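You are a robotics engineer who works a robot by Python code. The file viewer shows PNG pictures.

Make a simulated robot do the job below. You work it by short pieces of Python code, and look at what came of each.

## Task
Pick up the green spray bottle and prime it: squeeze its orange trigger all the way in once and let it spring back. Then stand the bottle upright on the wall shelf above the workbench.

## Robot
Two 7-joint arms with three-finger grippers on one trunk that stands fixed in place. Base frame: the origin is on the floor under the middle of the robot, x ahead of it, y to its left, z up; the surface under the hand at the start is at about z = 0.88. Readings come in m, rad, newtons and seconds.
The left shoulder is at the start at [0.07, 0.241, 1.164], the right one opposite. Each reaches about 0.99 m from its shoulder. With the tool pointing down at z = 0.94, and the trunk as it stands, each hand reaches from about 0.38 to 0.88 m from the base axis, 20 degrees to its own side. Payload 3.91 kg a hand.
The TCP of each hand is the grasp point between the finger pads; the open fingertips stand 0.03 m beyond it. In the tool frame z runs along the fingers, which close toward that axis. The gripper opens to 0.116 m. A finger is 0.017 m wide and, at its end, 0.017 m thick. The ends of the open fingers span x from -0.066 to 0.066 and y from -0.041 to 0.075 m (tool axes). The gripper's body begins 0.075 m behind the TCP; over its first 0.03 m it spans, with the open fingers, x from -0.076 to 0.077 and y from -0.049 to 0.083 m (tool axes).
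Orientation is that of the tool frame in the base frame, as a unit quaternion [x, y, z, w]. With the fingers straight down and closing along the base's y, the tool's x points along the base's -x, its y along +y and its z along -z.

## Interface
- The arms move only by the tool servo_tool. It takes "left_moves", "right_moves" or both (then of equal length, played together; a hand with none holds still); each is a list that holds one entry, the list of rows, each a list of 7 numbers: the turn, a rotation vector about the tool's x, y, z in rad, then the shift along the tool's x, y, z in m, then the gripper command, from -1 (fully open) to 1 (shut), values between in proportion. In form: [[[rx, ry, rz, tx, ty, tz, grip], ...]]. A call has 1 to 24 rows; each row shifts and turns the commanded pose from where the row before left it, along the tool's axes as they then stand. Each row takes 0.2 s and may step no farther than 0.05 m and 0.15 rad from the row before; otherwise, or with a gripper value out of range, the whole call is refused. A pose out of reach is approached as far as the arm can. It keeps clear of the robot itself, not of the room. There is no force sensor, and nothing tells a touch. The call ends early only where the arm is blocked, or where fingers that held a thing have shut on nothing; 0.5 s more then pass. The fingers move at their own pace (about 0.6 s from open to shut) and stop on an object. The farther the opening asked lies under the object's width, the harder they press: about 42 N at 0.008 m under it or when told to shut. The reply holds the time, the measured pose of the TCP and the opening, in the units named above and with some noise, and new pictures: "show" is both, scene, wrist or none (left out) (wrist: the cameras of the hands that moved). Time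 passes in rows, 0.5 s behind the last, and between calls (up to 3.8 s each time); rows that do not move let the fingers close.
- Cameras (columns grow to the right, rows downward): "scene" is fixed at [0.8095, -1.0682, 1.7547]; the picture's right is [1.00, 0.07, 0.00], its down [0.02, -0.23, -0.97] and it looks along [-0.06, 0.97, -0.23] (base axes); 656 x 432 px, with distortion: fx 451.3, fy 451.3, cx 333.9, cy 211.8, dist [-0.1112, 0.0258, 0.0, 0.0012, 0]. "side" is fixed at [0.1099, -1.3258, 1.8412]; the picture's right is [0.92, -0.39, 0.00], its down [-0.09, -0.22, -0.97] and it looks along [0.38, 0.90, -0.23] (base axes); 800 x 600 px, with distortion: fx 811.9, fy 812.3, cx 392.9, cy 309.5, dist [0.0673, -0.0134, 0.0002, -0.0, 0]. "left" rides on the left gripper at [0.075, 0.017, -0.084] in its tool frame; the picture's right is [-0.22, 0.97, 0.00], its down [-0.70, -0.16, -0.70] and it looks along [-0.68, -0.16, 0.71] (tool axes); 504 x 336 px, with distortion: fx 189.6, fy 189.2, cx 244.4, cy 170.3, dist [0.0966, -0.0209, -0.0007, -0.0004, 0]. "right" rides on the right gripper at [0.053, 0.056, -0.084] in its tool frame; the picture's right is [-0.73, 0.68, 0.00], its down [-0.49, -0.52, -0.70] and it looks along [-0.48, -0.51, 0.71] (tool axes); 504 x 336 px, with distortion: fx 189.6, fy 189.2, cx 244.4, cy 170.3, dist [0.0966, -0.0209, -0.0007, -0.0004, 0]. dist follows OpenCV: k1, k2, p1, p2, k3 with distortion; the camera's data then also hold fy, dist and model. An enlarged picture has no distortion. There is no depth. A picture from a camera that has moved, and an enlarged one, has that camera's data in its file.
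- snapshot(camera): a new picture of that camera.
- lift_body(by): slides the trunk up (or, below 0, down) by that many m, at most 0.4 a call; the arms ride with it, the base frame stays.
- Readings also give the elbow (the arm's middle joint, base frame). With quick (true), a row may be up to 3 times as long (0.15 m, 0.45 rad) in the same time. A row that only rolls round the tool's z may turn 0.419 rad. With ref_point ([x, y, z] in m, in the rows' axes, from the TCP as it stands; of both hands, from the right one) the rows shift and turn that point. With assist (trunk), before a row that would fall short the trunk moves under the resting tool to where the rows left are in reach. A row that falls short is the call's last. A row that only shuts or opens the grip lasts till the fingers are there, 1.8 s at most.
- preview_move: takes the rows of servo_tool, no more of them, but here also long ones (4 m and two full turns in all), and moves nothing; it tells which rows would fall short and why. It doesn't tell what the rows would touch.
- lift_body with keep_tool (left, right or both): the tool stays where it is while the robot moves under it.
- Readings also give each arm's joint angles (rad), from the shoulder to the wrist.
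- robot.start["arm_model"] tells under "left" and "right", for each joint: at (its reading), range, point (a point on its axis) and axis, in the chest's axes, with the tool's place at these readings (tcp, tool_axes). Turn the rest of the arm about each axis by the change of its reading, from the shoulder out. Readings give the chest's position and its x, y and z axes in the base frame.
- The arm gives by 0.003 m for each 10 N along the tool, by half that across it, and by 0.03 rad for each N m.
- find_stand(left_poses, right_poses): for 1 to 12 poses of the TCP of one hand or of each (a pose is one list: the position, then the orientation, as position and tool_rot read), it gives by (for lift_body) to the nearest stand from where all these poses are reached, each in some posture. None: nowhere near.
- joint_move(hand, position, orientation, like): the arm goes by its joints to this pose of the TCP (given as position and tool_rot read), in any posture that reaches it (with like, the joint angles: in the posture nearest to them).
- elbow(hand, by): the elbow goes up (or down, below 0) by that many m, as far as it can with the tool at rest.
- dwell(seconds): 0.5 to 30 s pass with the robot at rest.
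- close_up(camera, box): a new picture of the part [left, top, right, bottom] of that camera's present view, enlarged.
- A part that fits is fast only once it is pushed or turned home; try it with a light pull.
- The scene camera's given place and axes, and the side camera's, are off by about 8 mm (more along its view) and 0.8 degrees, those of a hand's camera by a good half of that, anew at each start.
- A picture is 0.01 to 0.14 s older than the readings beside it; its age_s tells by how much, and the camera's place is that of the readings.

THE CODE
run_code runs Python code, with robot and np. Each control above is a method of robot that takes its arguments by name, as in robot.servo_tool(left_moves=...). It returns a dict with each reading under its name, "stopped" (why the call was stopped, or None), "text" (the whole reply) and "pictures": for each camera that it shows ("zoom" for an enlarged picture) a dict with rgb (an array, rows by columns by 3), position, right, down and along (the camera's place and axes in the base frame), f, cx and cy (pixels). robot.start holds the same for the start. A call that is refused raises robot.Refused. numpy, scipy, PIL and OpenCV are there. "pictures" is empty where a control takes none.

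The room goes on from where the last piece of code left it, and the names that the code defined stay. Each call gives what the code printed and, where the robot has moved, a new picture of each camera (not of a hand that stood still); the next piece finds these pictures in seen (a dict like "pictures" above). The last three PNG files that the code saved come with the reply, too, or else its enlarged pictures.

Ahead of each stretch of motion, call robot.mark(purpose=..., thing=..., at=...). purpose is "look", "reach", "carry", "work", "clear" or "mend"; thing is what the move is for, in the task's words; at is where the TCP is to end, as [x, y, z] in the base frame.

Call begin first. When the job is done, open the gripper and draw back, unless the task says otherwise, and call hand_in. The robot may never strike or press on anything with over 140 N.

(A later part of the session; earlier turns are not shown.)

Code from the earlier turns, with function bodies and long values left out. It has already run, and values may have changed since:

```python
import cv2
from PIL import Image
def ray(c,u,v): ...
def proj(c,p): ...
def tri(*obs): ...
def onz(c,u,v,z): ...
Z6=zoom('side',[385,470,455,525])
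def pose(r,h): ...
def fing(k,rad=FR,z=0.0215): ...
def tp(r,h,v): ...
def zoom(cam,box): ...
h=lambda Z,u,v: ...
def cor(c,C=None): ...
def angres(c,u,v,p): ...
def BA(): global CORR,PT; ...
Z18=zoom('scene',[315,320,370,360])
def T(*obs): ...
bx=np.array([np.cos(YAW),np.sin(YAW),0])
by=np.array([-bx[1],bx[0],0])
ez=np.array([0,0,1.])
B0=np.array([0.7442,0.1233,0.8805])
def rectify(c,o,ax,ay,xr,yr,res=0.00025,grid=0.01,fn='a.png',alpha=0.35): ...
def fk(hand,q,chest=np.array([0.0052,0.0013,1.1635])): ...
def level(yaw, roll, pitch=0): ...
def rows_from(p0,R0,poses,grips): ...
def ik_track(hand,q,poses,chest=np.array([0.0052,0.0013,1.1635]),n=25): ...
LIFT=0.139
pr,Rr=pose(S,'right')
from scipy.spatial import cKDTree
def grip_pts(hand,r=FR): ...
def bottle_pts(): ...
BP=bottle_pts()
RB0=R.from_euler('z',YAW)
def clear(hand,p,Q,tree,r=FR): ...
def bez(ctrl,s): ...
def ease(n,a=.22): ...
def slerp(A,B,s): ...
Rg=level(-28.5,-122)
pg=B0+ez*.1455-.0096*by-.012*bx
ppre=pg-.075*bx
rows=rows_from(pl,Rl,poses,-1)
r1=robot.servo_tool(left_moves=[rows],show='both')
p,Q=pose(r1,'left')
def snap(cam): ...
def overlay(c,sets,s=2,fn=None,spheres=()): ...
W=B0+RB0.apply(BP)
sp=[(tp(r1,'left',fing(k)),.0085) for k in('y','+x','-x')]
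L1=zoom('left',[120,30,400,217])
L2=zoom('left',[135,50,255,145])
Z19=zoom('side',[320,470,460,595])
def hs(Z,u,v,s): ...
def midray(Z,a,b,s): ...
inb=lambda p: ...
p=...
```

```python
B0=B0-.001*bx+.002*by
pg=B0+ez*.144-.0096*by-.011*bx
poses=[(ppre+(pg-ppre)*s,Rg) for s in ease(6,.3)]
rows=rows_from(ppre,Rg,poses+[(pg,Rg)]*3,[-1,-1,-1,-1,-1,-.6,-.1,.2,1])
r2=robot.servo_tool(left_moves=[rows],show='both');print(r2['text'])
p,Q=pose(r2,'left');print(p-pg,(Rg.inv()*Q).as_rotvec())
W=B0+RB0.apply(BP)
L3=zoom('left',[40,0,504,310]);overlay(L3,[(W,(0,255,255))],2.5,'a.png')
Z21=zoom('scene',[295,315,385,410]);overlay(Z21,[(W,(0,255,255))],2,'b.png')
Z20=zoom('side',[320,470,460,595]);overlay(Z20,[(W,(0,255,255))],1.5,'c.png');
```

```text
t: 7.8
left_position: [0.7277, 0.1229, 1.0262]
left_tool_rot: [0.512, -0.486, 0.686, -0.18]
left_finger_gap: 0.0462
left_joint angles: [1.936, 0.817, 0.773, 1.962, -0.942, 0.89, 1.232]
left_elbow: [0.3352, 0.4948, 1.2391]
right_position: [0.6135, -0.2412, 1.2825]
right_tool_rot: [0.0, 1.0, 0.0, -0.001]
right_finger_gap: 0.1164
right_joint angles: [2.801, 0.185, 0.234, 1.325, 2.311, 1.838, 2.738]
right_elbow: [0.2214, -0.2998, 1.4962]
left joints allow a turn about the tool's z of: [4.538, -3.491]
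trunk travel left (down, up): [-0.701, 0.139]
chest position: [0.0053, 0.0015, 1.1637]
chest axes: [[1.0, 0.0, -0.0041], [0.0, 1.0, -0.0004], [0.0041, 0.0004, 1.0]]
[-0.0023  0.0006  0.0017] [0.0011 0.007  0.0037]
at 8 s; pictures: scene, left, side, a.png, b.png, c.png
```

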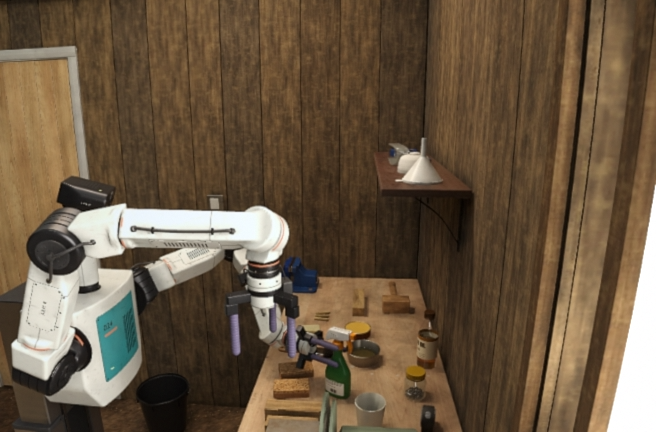

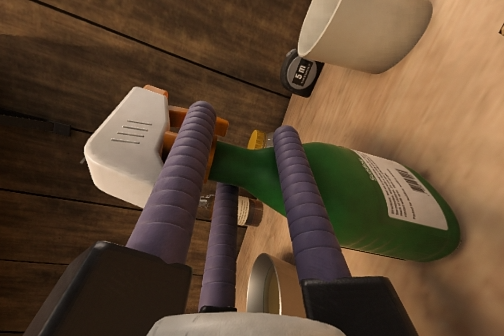

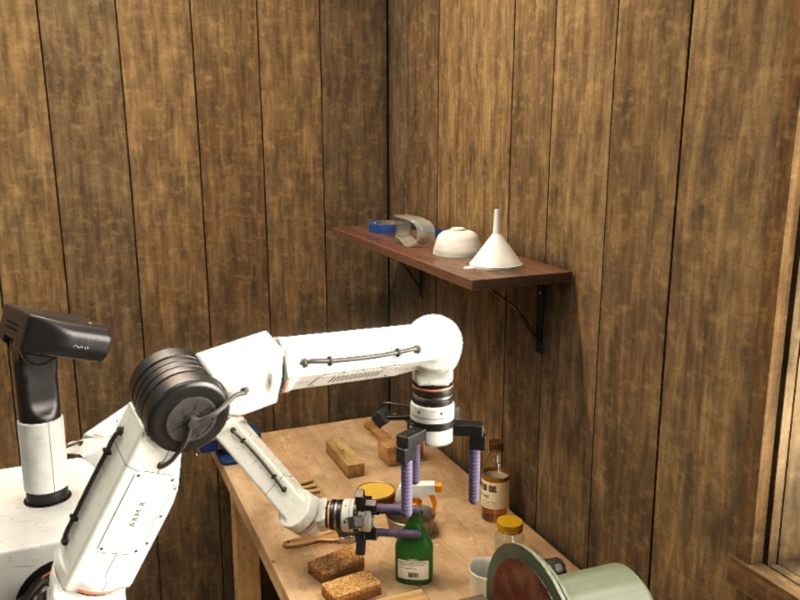

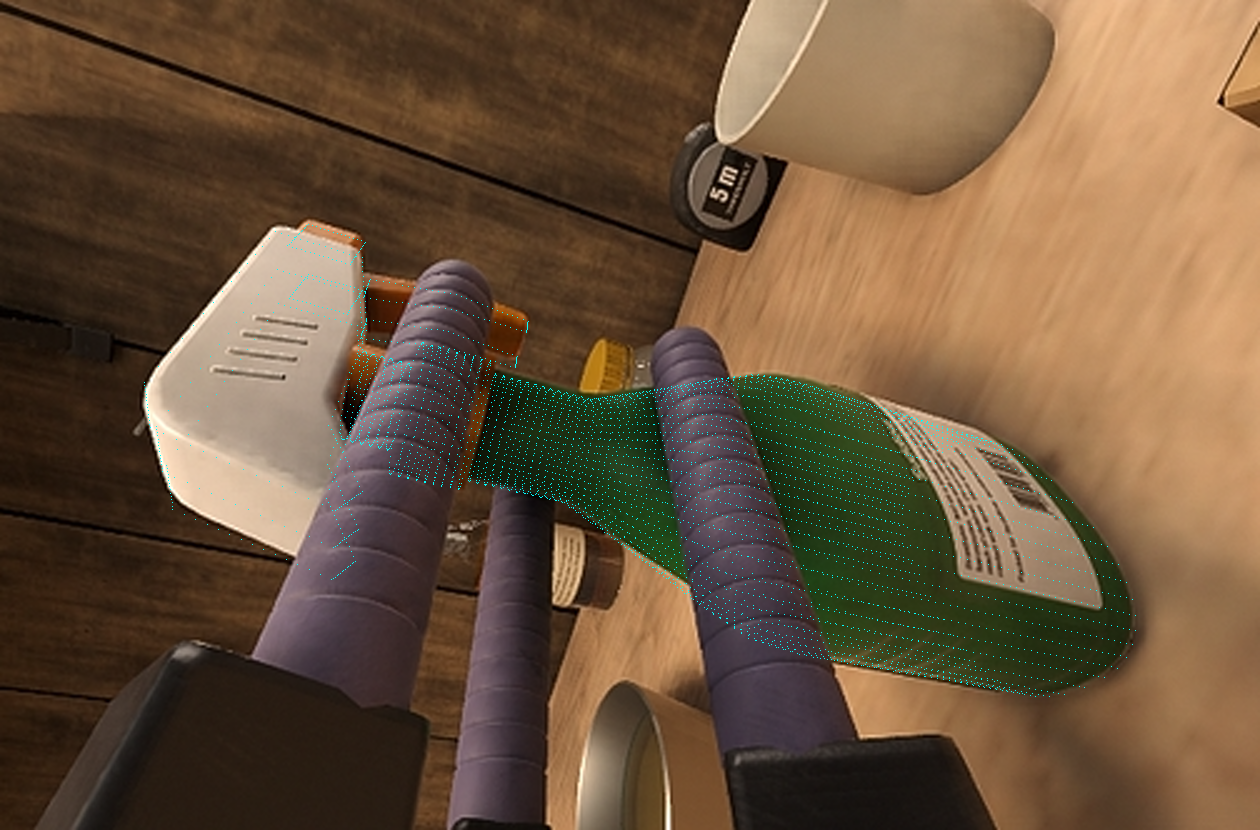

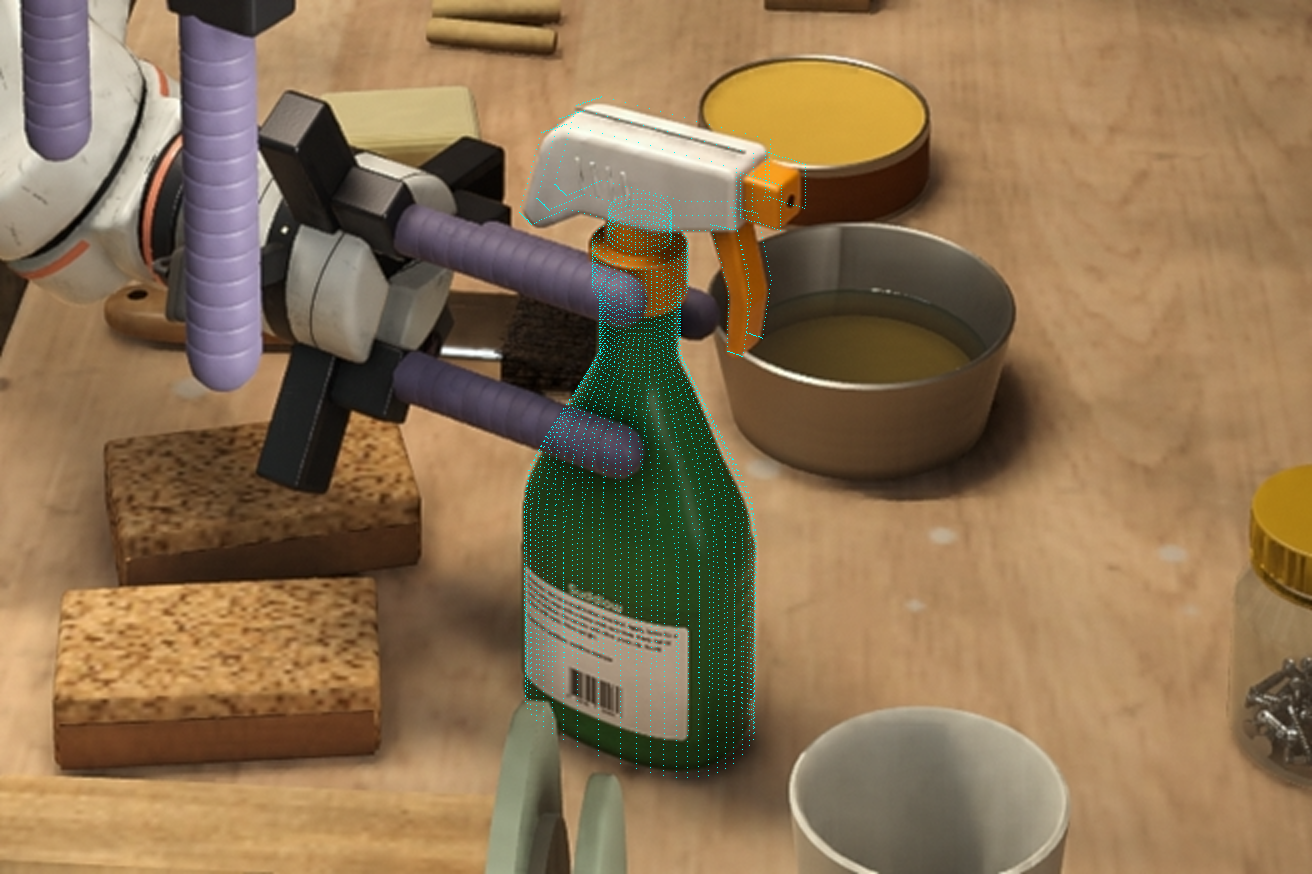

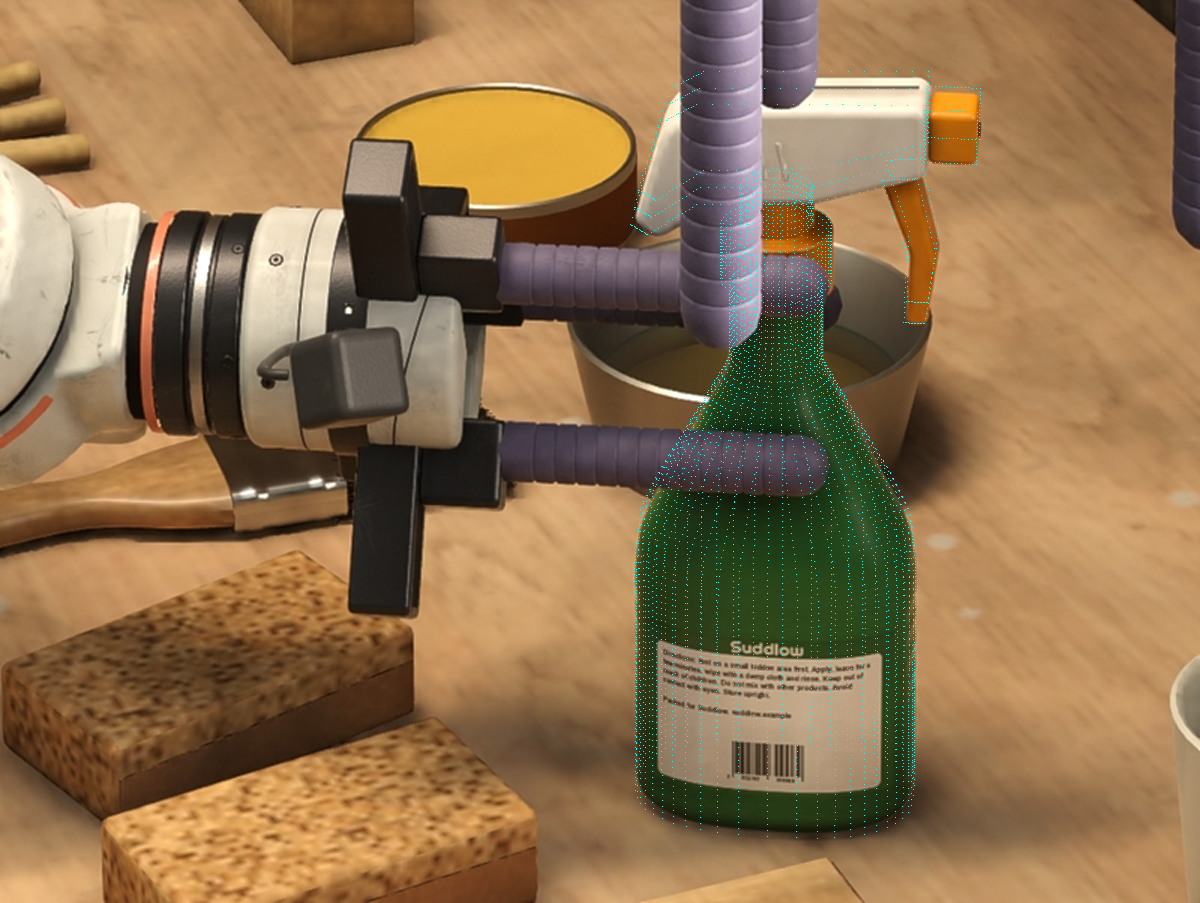

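```python
p,Q=pose(r2,'left')
TB_p=Q.inv().apply(B0-p);TB_R=Q.inv()*RB0   # bottle in tool frame
robot.mark(purpose='carry',thing='green spray bottle',at=[float(x) for x in pg+ez*LIFT])
r3=robot.lift_body(by=LIFT);print(r3['text'])
def bottle(r):
    p,Q=pose(r,'left');return p+Q.apply(TB_p),Q*TB_R
pb,Rb=bottle(r3);print(pb,Rb.as_euler('ZYX',degrees=True))
L4=zoom('left',[40,0,504,310]);overlay(L4,[(pb+Rb.apply(BP),(0,255,255))],2.5,'a.png');
```

```text
t: 10.1
left_position: [0.7295, 0.1235, 1.1636]
left_tool_rot: [0.515, -0.485, 0.685, -0.176]
left_finger_gap: 0.0462
left_joint angles: [1.939, 0.819, 0.771, 1.965, -0.939, 0.887, 1.236]
left_elbow: [0.3279, 0.4951, 1.3786]
right_position: [0.6152, -0.2405, 1.4192]
right_tool_rot: [0.0, 1.0, 0.0, -0.002]
right_finger_gap: 0.1164
right_joint angles: [2.803, 0.185, 0.234, 1.326, 2.313, 1.838, 2.74]
right_elbow: [0.2198, -0.3013, 1.635]
trunk travel left (down, up): [-0.84, 0.0]
chest position: [0.0069, 0.0015, 1.3023]
chest axes: [[1.0, 0.0, -0.0049], [0.0, 1.0, -0.0007], [0.0049, 0.0007, 1.0]]
[0.7448 0.1253 1.0177] [-28.5693   0.2834  -0.5174]
at 10 s; pictures: scene, right, left, side, a.png
```

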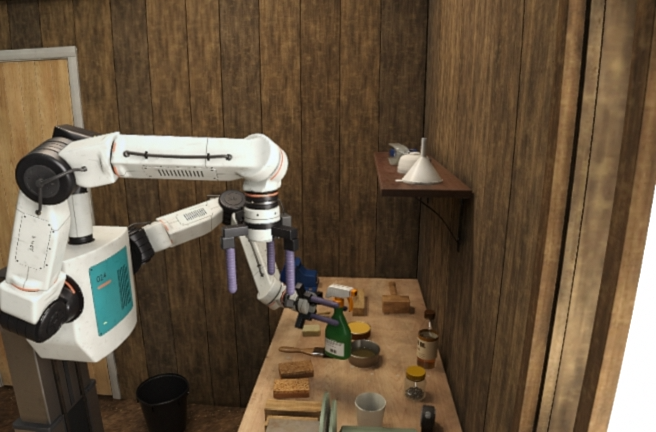

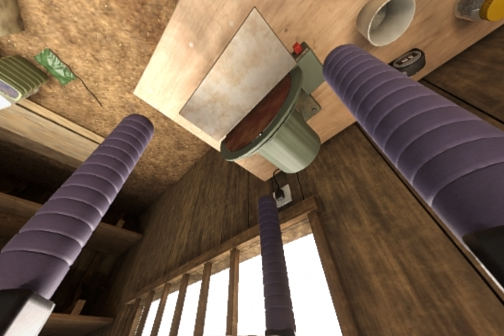

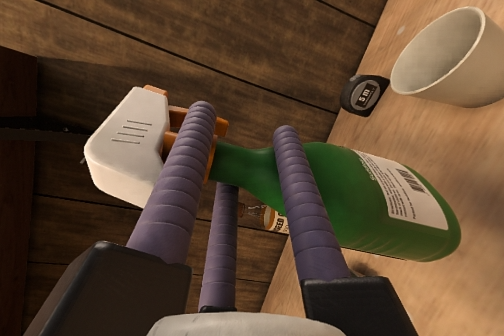

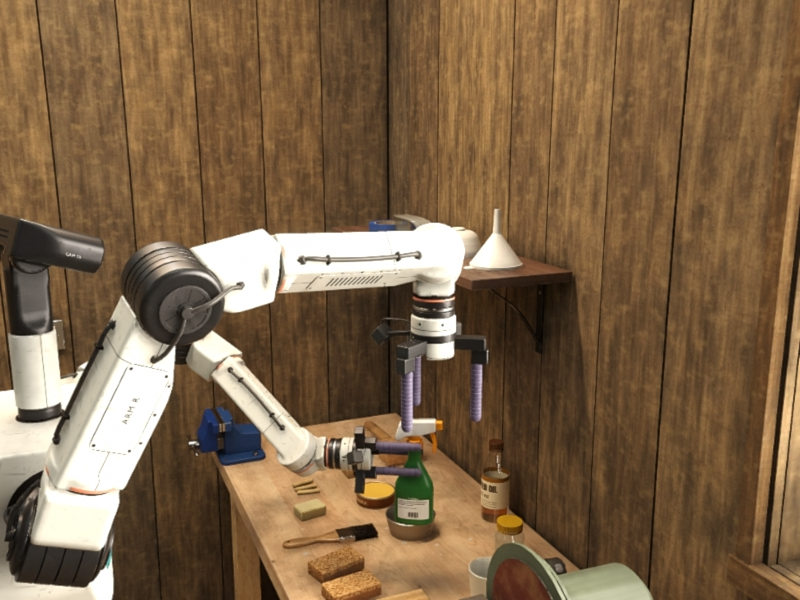

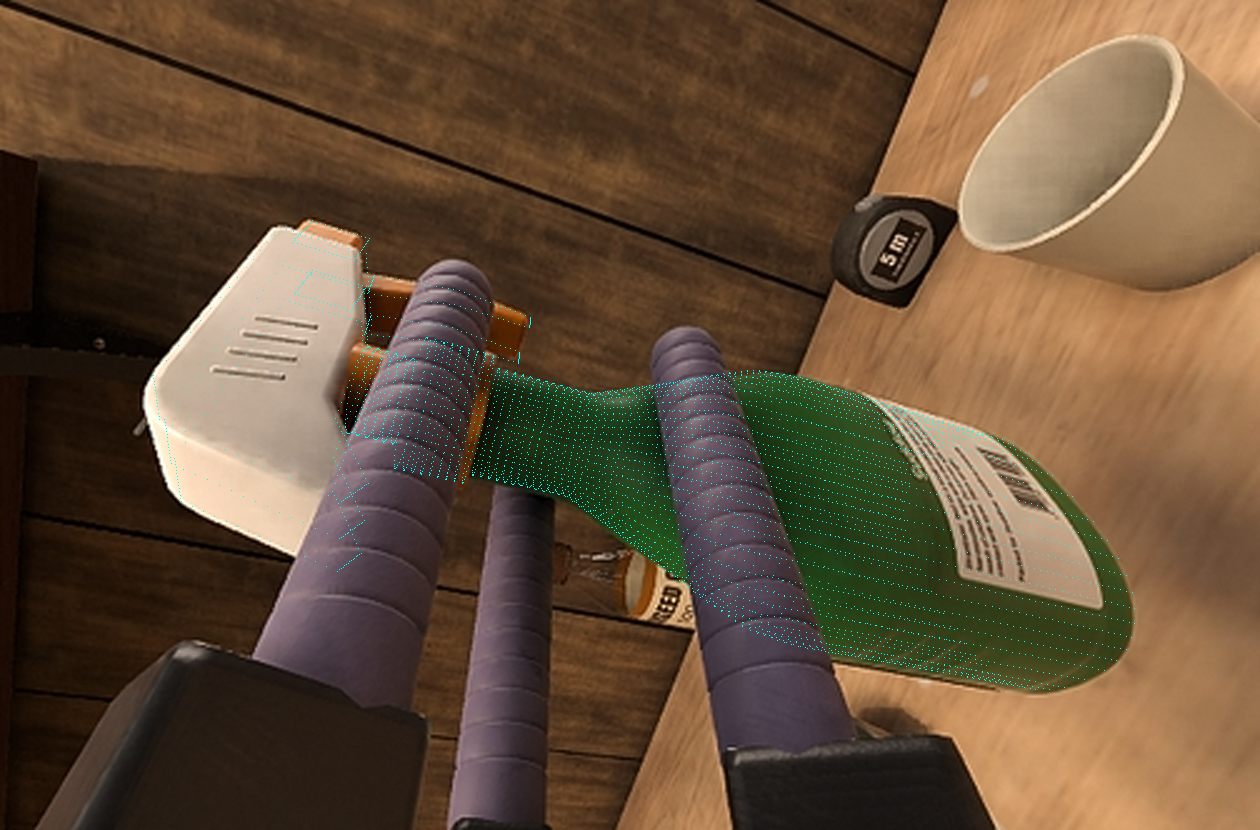

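```python
cl=pg+ez*LIFT;cRl=Rg
cr=pr+ez*LIFT;cRr=Rr
pl2=np.array([.68,.08,1.37]);Rl2=Rg
pb2=pl2+Rl2.apply(TB_p)+[-.001,.001,0];Rb2=RB0
Rr2=level(61.5,0)
pr2=pb2+Rb2.apply([.045+.0085+.0098+.013,-.008,.161])
N=18
sl=np.r_[ease(13,.3),[1]*5]
PL=[(bez([cl,cl+[0,0,.1],pl2],s),Rl2) for s in sl]
PR=[(bez([cr,pr2-.12*by+.02*bx+.01*ez,pr2],s),slerp(cRr,Rr2,s2)) for s,s2 in zip(ease(N,.3),np.r_[ease(16,.2),1,1])]
gr=np.clip(np.linspace(-.8,2,N),-1,1)
def lefttree(p,Q):
    G=grip_pts('left',.0316);u=np.random.default_rng(0).normal(size=(80,3));u/=np.linalg.norm(u,axis=1)[:,None]
    return cKDTree(p+Q.apply((G[:,None,:3]+G[:,None,3:]*u).reshape(-1,3))),cKDTree(p+Q.apply(TB_p+TB_R.apply(BP)))
for (a,A),(b,B),g in list(zip(PL,PR,gr))+[(PL[-1],(pr2-.038*bx,Rr2),1)]:
    t1,t2=lefttree(a,A);rr=max(.0098,.0085+.029*(1-g));print(np.round(clear('right',b,B,t1,rr),3),round(clear('right',b,B,t2,rr)[0],3),end=' | ')
rowsL=rows_from(cl,cRl,PL,1);rowsR=rows_from(cr,cRr,PR,gr)
for A in(np.array(rowsL),np.array(rowsR)):print(np.linalg.norm(A[:,:3],axis=1).max(),np.linalg.norm(A[:,3:6],axis=1).max())
print(pr2,robot.preview_move(left_moves=[rowsL+[[0]*6+[1]]],right_moves=[rowsR+[[0,0,0,0,.04,0,1]]])['text'])
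```

```text
[0.315 1.391] 0.346 | [0.308 1.387] 0.339 | [0.293 1.381] 0.323 | [0.271 1.374] 0.299 | [0.244 1.368] 0.269 | [0.216 1.364] 0.233 | [0.19  1.362] 0.197 | [0.16  1.361] 0.162 | [0.124 1.362] 0.13 | [0.094 1.364] 0.099 | [0.073 1.355] 0.075 | [0.06 1.34] 0.051 | [0.052 1.327] 0.031 | [0.048 1.316] 0.019 | [0.046 1.307] 0.014 | [0.045 1.304] 0.012 | [0.044 1.304] 0.012 | [0.044 1.304] 0.011 | [0.008 1.304] -0.006 | 0.0 0.02522730147350213
0.14336161817364676 0.02858159725466146
[0.7579 0.0401 1.3852] every row is in reach
at 10 s; pictures: scene, side
```

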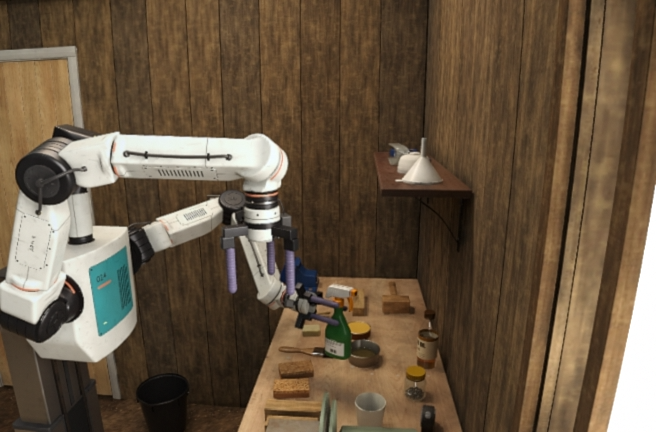

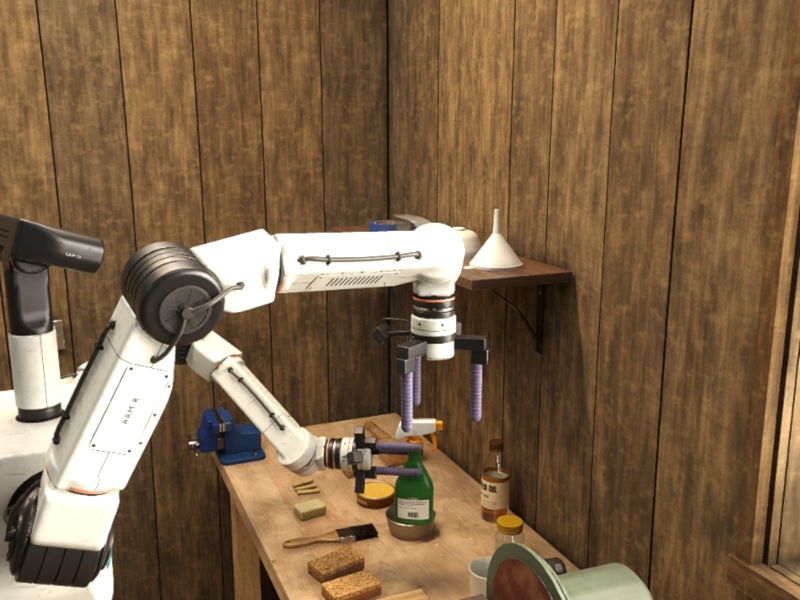

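```python
pr2=pb2+Rb2.apply([.045+.0085+.0098+.018,-.008,.161])
PR=[(bez([cr,pr2-.12*by+.025*bx+.01*ez,pr2],s),slerp(cRr,Rr2,s2)) for s,s2 in zip(ease(N,.3),np.r_[ease(16,.2),1,1])]
rowsR=rows_from(cr,cRr,PR,gr)
robot.mark(purpose='reach',thing='orange trigger',at=[float(x) for x in pr2])
r4=robot.servo_tool(left_moves=[rowsL],right_moves=[rowsR],show='both');print(r4['text'])
cl,cRl,cr,cRr=pl2,Rl2,pr2,Rr2
def err(r):
    for hd,c,C in(('left',cl,cRl),('right',cr,cRr)):
        p,Q=pose(r,hd);print(hd,'err (bottle axes)',RB0.inv().apply(p-c),RB0.inv().apply((Q*C.inv()).as_rotvec()))
err(r4)
```

```text
t: 15.1
left_position: [0.6785, 0.0807, 1.3741]
left_tool_rot: [0.514, -0.485, 0.685, -0.179]
left_finger_gap: 0.0462
left_joint angles: [2.485, 0.778, 0.731, 2.166, -0.318, 0.747, 1.068]
left_elbow: [0.2597, 0.4867, 1.5136]
right_position: [0.7601, 0.037, 1.3874]
right_tool_rot: [-0.361, 0.607, 0.36, 0.609]
right_finger_gap: 0.0084
right_joint angles: [1.642, 0.66, 1.674, 1.553, 2.433, 0.258, 2.21]
right_elbow: [0.382, -0.4432, 1.3318]
left joints allow a turn about the tool's z of: [3.142, -3.665]
right joints allow a turn about the tool's z of: [1.047, -5.585]
trunk travel left (down, up): [-0.84, 0.0]
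chest position: [0.0062, 0.0005, 1.3045]
chest axes: [[1.0, 0.0, -0.0048], [0.0, 1.0, -0.0002], [0.0048, 0.0002, 1.0]]
left err (bottle axes) [-0.0017 -0.0001  0.0041] [-0.0003 -0.0018 -0.0034]
right err (bottle axes) [-0.0016 -0.0017  0.0022] [ 0.0017 -0.0027 -0.003 ]
at 16 s; pictures: scene, right, left, side
```

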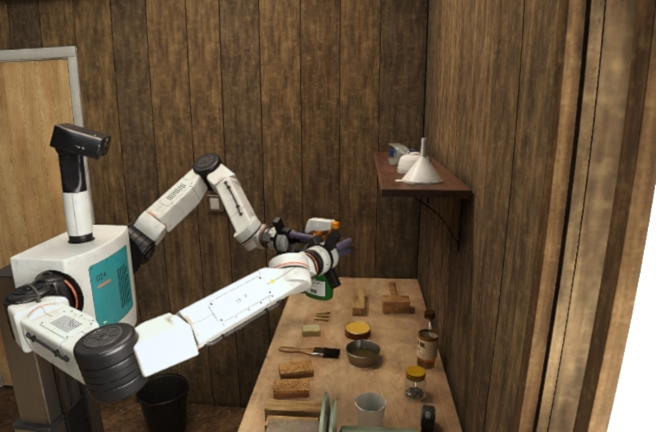

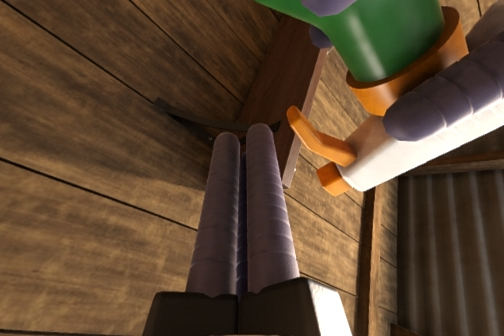

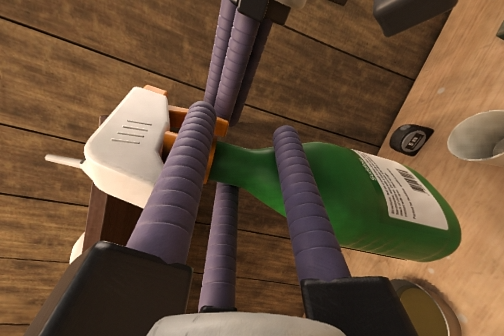

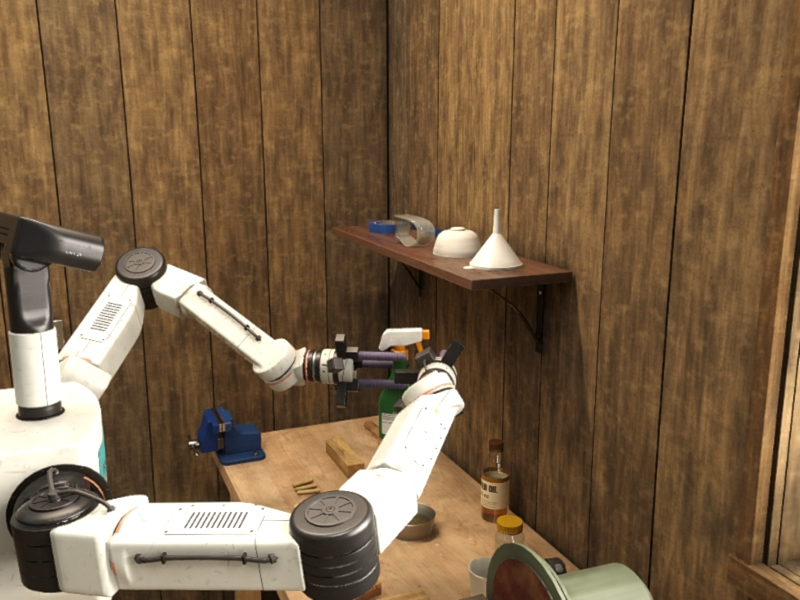

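```python
def report(r):
    pb,Rb=bottle(r);rr=r['right_finger_gap']/2+.0085
    print('lead finger in bottle frame',Rb.inv().apply(tp(r,'right',fing('y',rr,.0215))-pb),'bottle ypr',Rb.as_euler('ZYX',degrees=True))
    return pb,Rb,[(tp(r,'right',fing(k,rr)),.0085) for k in('y','+x','-x')]+[(tp(r,'left',fing(k,.0316)),.0085) for k in('y','+x','-x')]
pb,Rb,sp=report(r4)
R1=zoom('right',[200,0,500,200]);overlay(R1,[(pb+Rb.apply(BP),(0,255,255))],2.5,'a.png',sp)
Z22=zoom('side',[370,315,460,385]);Z23=zoom('scene',[295,210,370,265])
L5=zoom('left',[130,50,290,170])
a=rectify(R1,pb+Rb.apply([0,-.0065,0]),Rb.apply([1,0,0]),Rb.apply(ez),(-.03,.09),(.12,.24),res=.0002,fn=None)
b=rectify(Z22,pb+Rb.apply([0,-.0065,0]),Rb.apply([1,0,0]),Rb.apply(ez),(-.03,.09),(.12,.24),res=.0002,fn=None)
Image.fromarray(np.hstack([a,b])).save('b.png')
overlay(L5,[(pb+Rb.apply(BP),(0,255,255))],2,'c.png',sp);
```

```text
lead finger in bottle frame [0.0666 0.0116 0.1593] bottle ypr [-28.3884   0.162   -0.2273]
at 19 s; pictures: a.png, b.png, c.png
```

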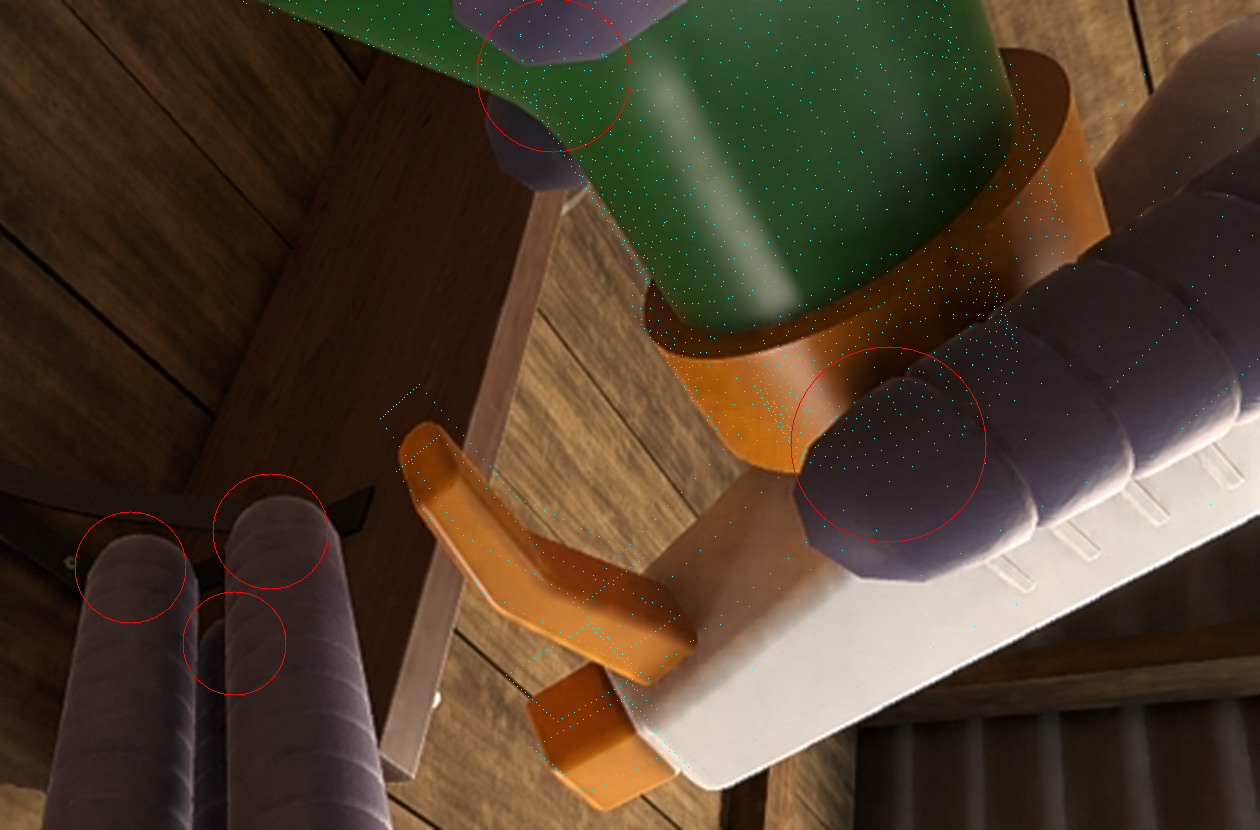

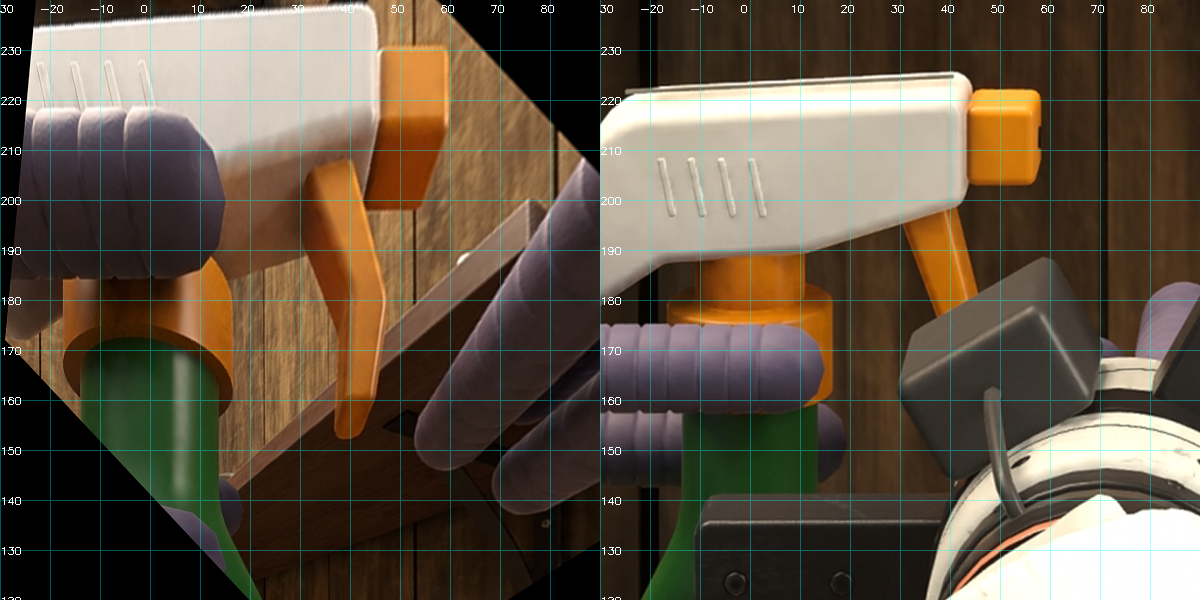

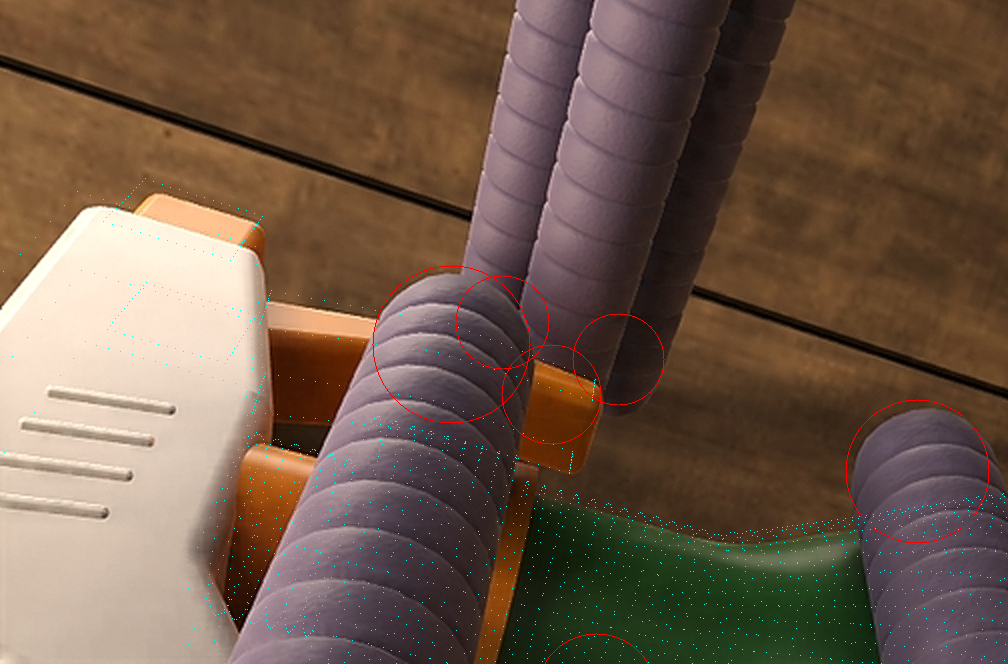

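```python
R1_0=R1;r_rest=r4
tgt=cr-.0355*bx+.003*ez+.002*by
xs=np.array([.003,.008,.013,.018,.023,.028,.0325,.0355])
PR=[(cr-x*bx+(.003*ez+.002*by)*min(1,x/.008),cRr) for x in xs]
robot.mark(purpose='work',thing='orange trigger',at=[float(x) for x in tgt])
r5=robot.servo_tool(right_moves=[rows_from(cr,cRr,PR,1)],show='both');print(r5['text'])
cr=tgt;err(r5)
def look(r):
    pb,Rb,sp=report(r)
    Rz=zoom('right',[130,20,430,220]);overlay(Rz,[],2.5,'a.png')
    Zs=zoom('side',[370,315,460,385]);Zc=zoom('scene',[295,210,370,265])
    Lz=zoom('left',[130,50,290,170])
    ims=[rectify(c,pb+Rb.apply([0,-.0065,0]),Rb.apply([1,0,0]),Rb.apply(ez),(-.03,.07),(.12,.24),res=.0002,fn=None) for c in(Rz,Zs,Zc)]
    Image.fromarray(np.hstack(ims)).save('b.png')
    overlay(Lz,[(pb+Rb.apply(BP),(0,255,255))],2,'c.png',sp)
    return Rz,Zs,Zc,Lz
V5=look(r5)
```

```text
t: 21.2
left_position: [0.675, 0.083, 1.3759]
left_tool_rot: [0.512, -0.482, 0.688, -0.18]
left_finger_gap: 0.0462
left_joint angles: [2.487, 0.787, 0.731, 2.178, -0.332, 0.761, 1.063]
left_elbow: [0.2592, 0.4901, 1.5127]
right_position: [0.7338, 0.0535, 1.3884]
right_tool_rot: [-0.36, 0.608, 0.357, 0.611]
right_finger_gap: 0.0081
right_joint angles: [1.731, 0.677, 1.567, 1.653, 2.45, 0.134, 2.325]
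right_elbow: [0.3746, -0.4487, 1.3555]
right joints allow a turn about the tool's z of: [1.047, -5.76]
trunk travel left (down, up): [-0.84, 0.0]
chest position: [0.006, 0.0008, 1.3045]
chest axes: [[1.0, 0.0, -0.0046], [0.0, 1.0, -0.0004], [0.0046, 0.0004, 1.0]]
left err (bottle axes) [-0.0058  0.0003  0.0059] [-0.0012 -0.0113 -0.0019]
right err (bottle axes) [ 0.0029 -0.0018  0.0002] [ 0.0015 -0.0058 -0.01  ]
lead finger in bottle frame [0.0403 0.0133 0.1579] bottle ypr [-28.3058  -0.3781  -0.2793]
at 23 s; pictures: scene, right, left, side, a.png, b.png, c.png
```

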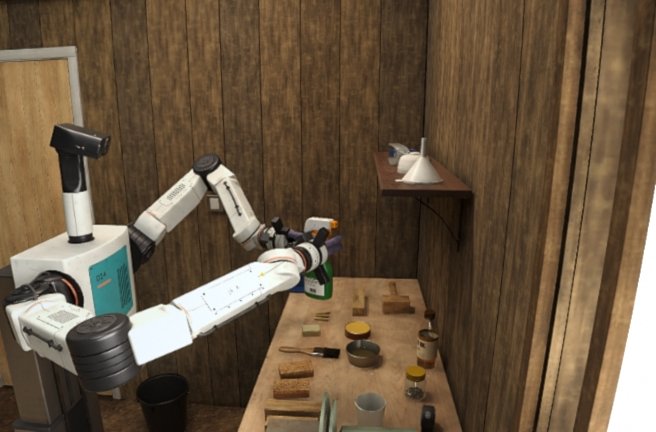

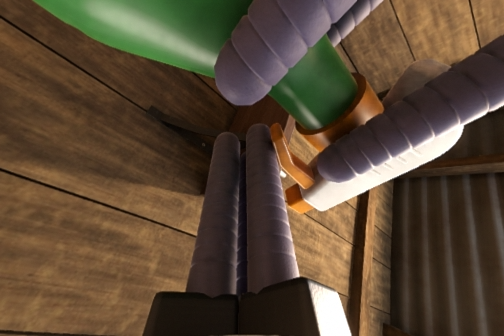

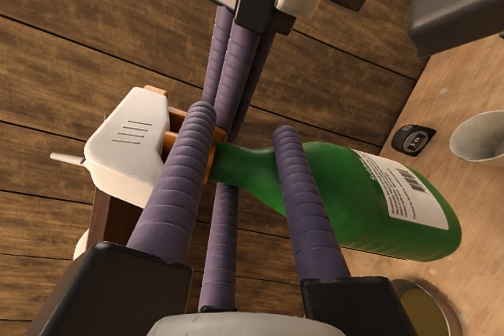

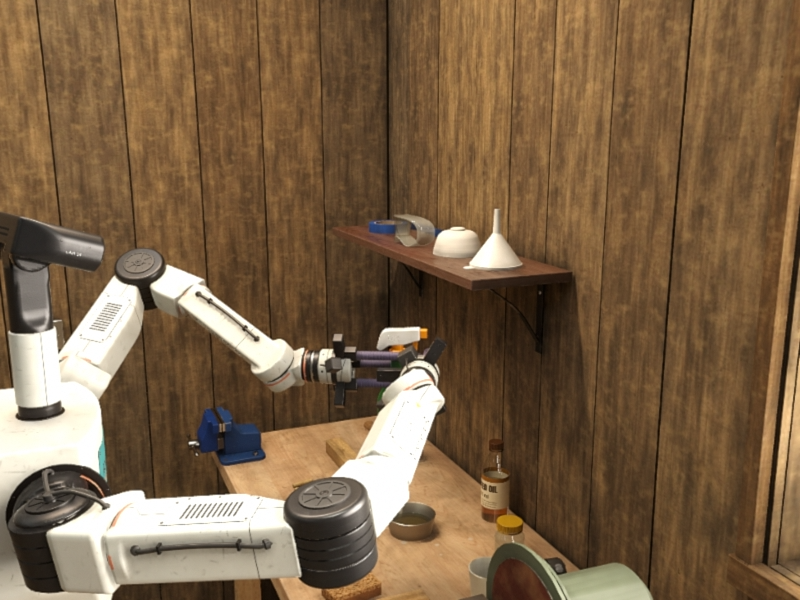

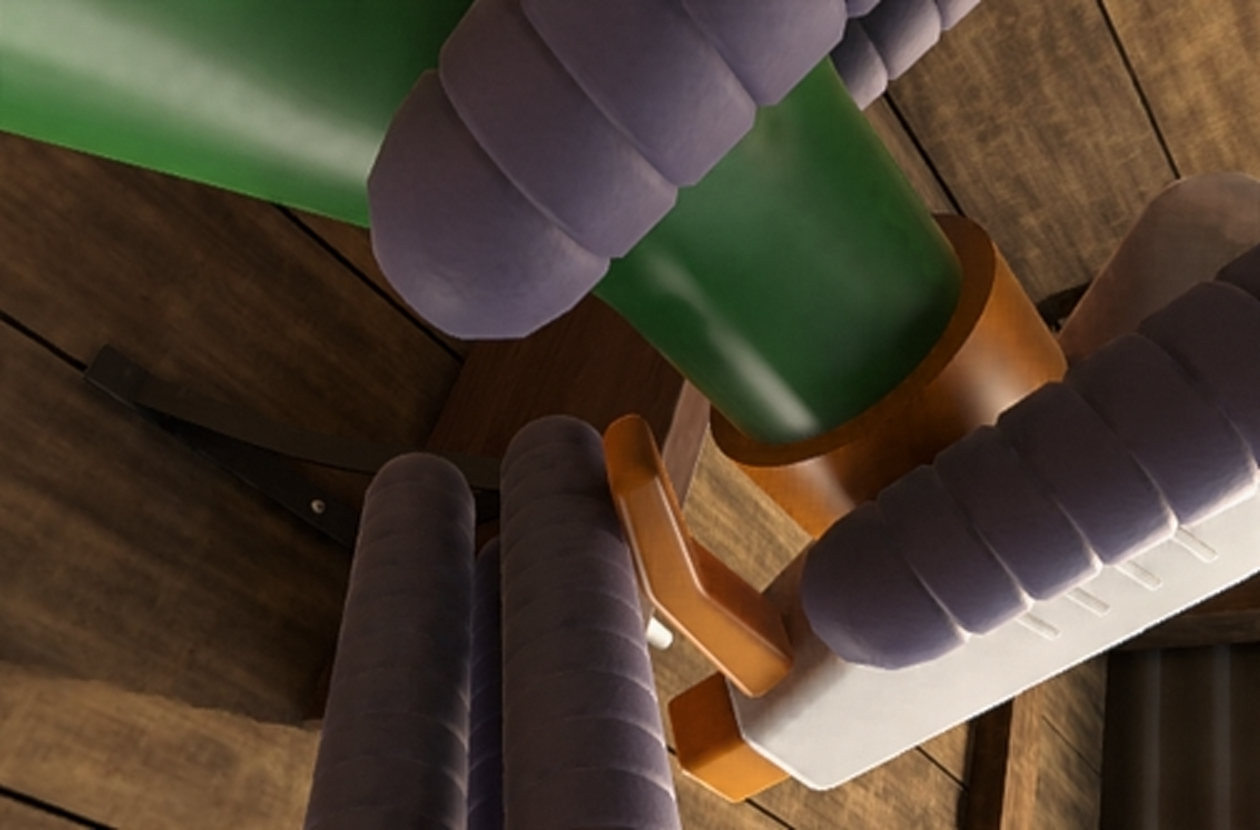

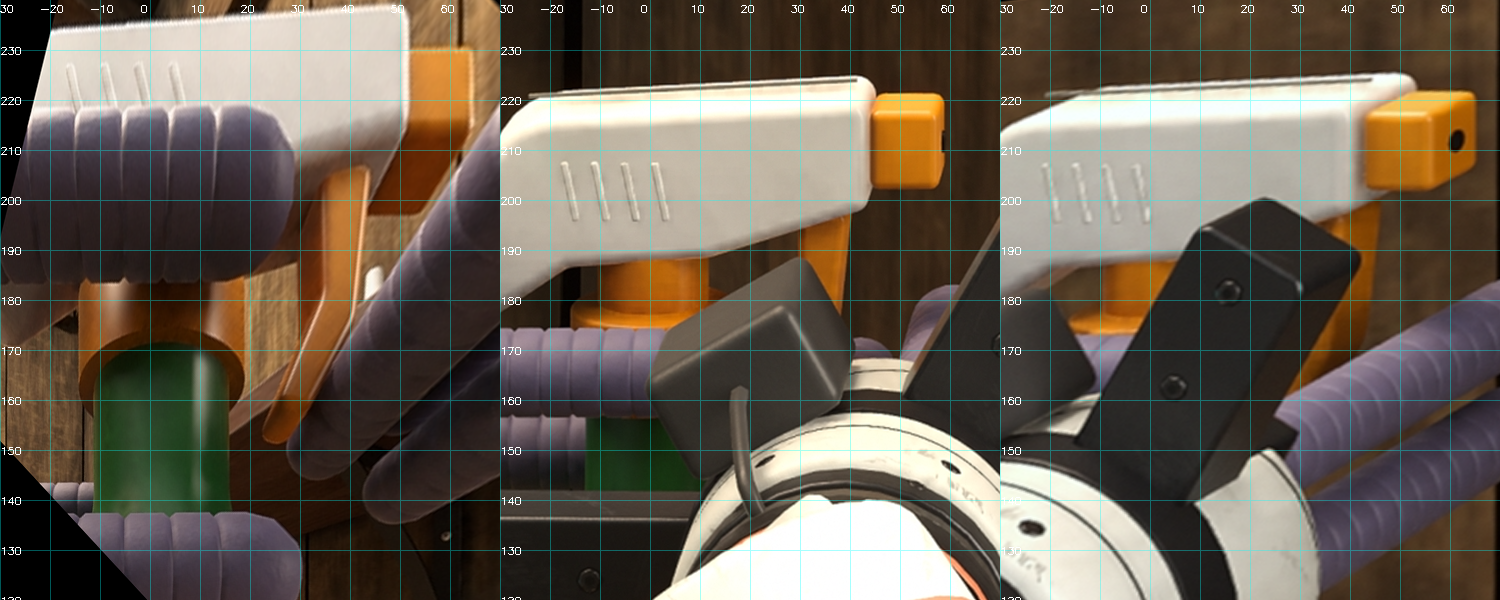

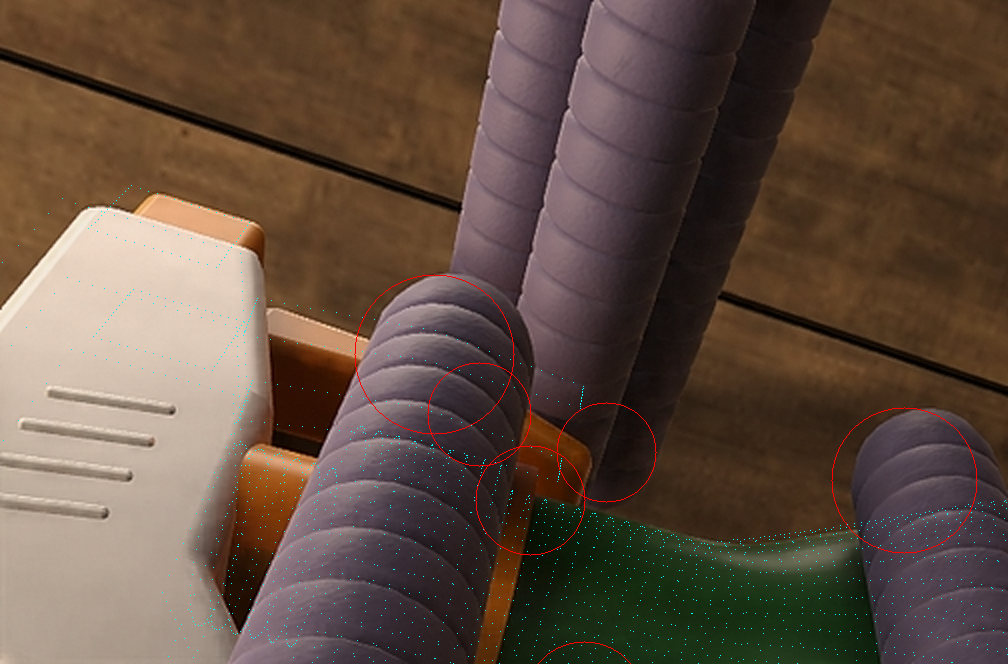

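```python
def trig_angle(c,r):
    pb,Rb=bottle(r);res=.0001
    im=rectify(c,pb+Rb.apply([0,-.0065,0]),Rb.apply([1,0,0]),Rb.apply(ez),(.01,.06),(.145,.215),res=res,fn=None,alpha=.15)
    return im
tgt=cr-.005*bx+.0025*ez
robot.mark(purpose='work',thing='orange trigger',at=[float(x) for x in tgt])
r6=robot.servo_tool(right_moves=[rows_from(cr,cRr,[((cr+tgt)/2,cRr),(tgt,cRr)],1)],show='none');print(r6['text'])
cr=tgt;err(r6)
V6=look(r6)
Image.fromarray(np.hstack([trig_angle(R1_0,r4),trig_angle(V5[0],r5),trig_angle(V6[0],r6)])).save('a.png')
```

```text
t: 24.6
left_position: [0.6738, 0.0833, 1.374]
left_tool_rot: [0.51, -0.481, 0.69, -0.18]
left_finger_gap: 0.0462
left_joint angles: [2.487, 0.792, 0.733, 2.182, -0.339, 0.768, 1.061]
left_elbow: [0.2559, 0.4893, 1.5107]
right_position: [0.7325, 0.054, 1.3905]
right_tool_rot: [-0.358, 0.61, 0.356, 0.611]
right_finger_gap: 0.0081
right_joint angles: [1.745, 0.679, 1.552, 1.662, 2.454, 0.12, 2.339]
right_elbow: [0.373, -0.4468, 1.3595]
right joints allow a turn about the tool's z of: [1.047, -5.76]
trunk travel left (down, up): [-0.84, 0.0]
chest position: [0.006, 0.0008, 1.3045]
chest axes: [[1.0, 0.0, -0.0046], [0.0, 1.0, -0.0004], [0.0046, 0.0004, 1.0]]
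left err (bottle axes) [-0.007  -0.0001  0.004 ] [-0.001  -0.017  -0.0036]
right err (bottle axes) [ 0.0065 -0.002  -0.0002] [-0.0002 -0.0032 -0.0151]
lead finger in bottle frame [0.0403 0.0136 0.1616] bottle ypr [-28.3989  -0.7085  -0.2692]
at 27 s; pictures: scene, right, side, b.png, c.png, a.png
```

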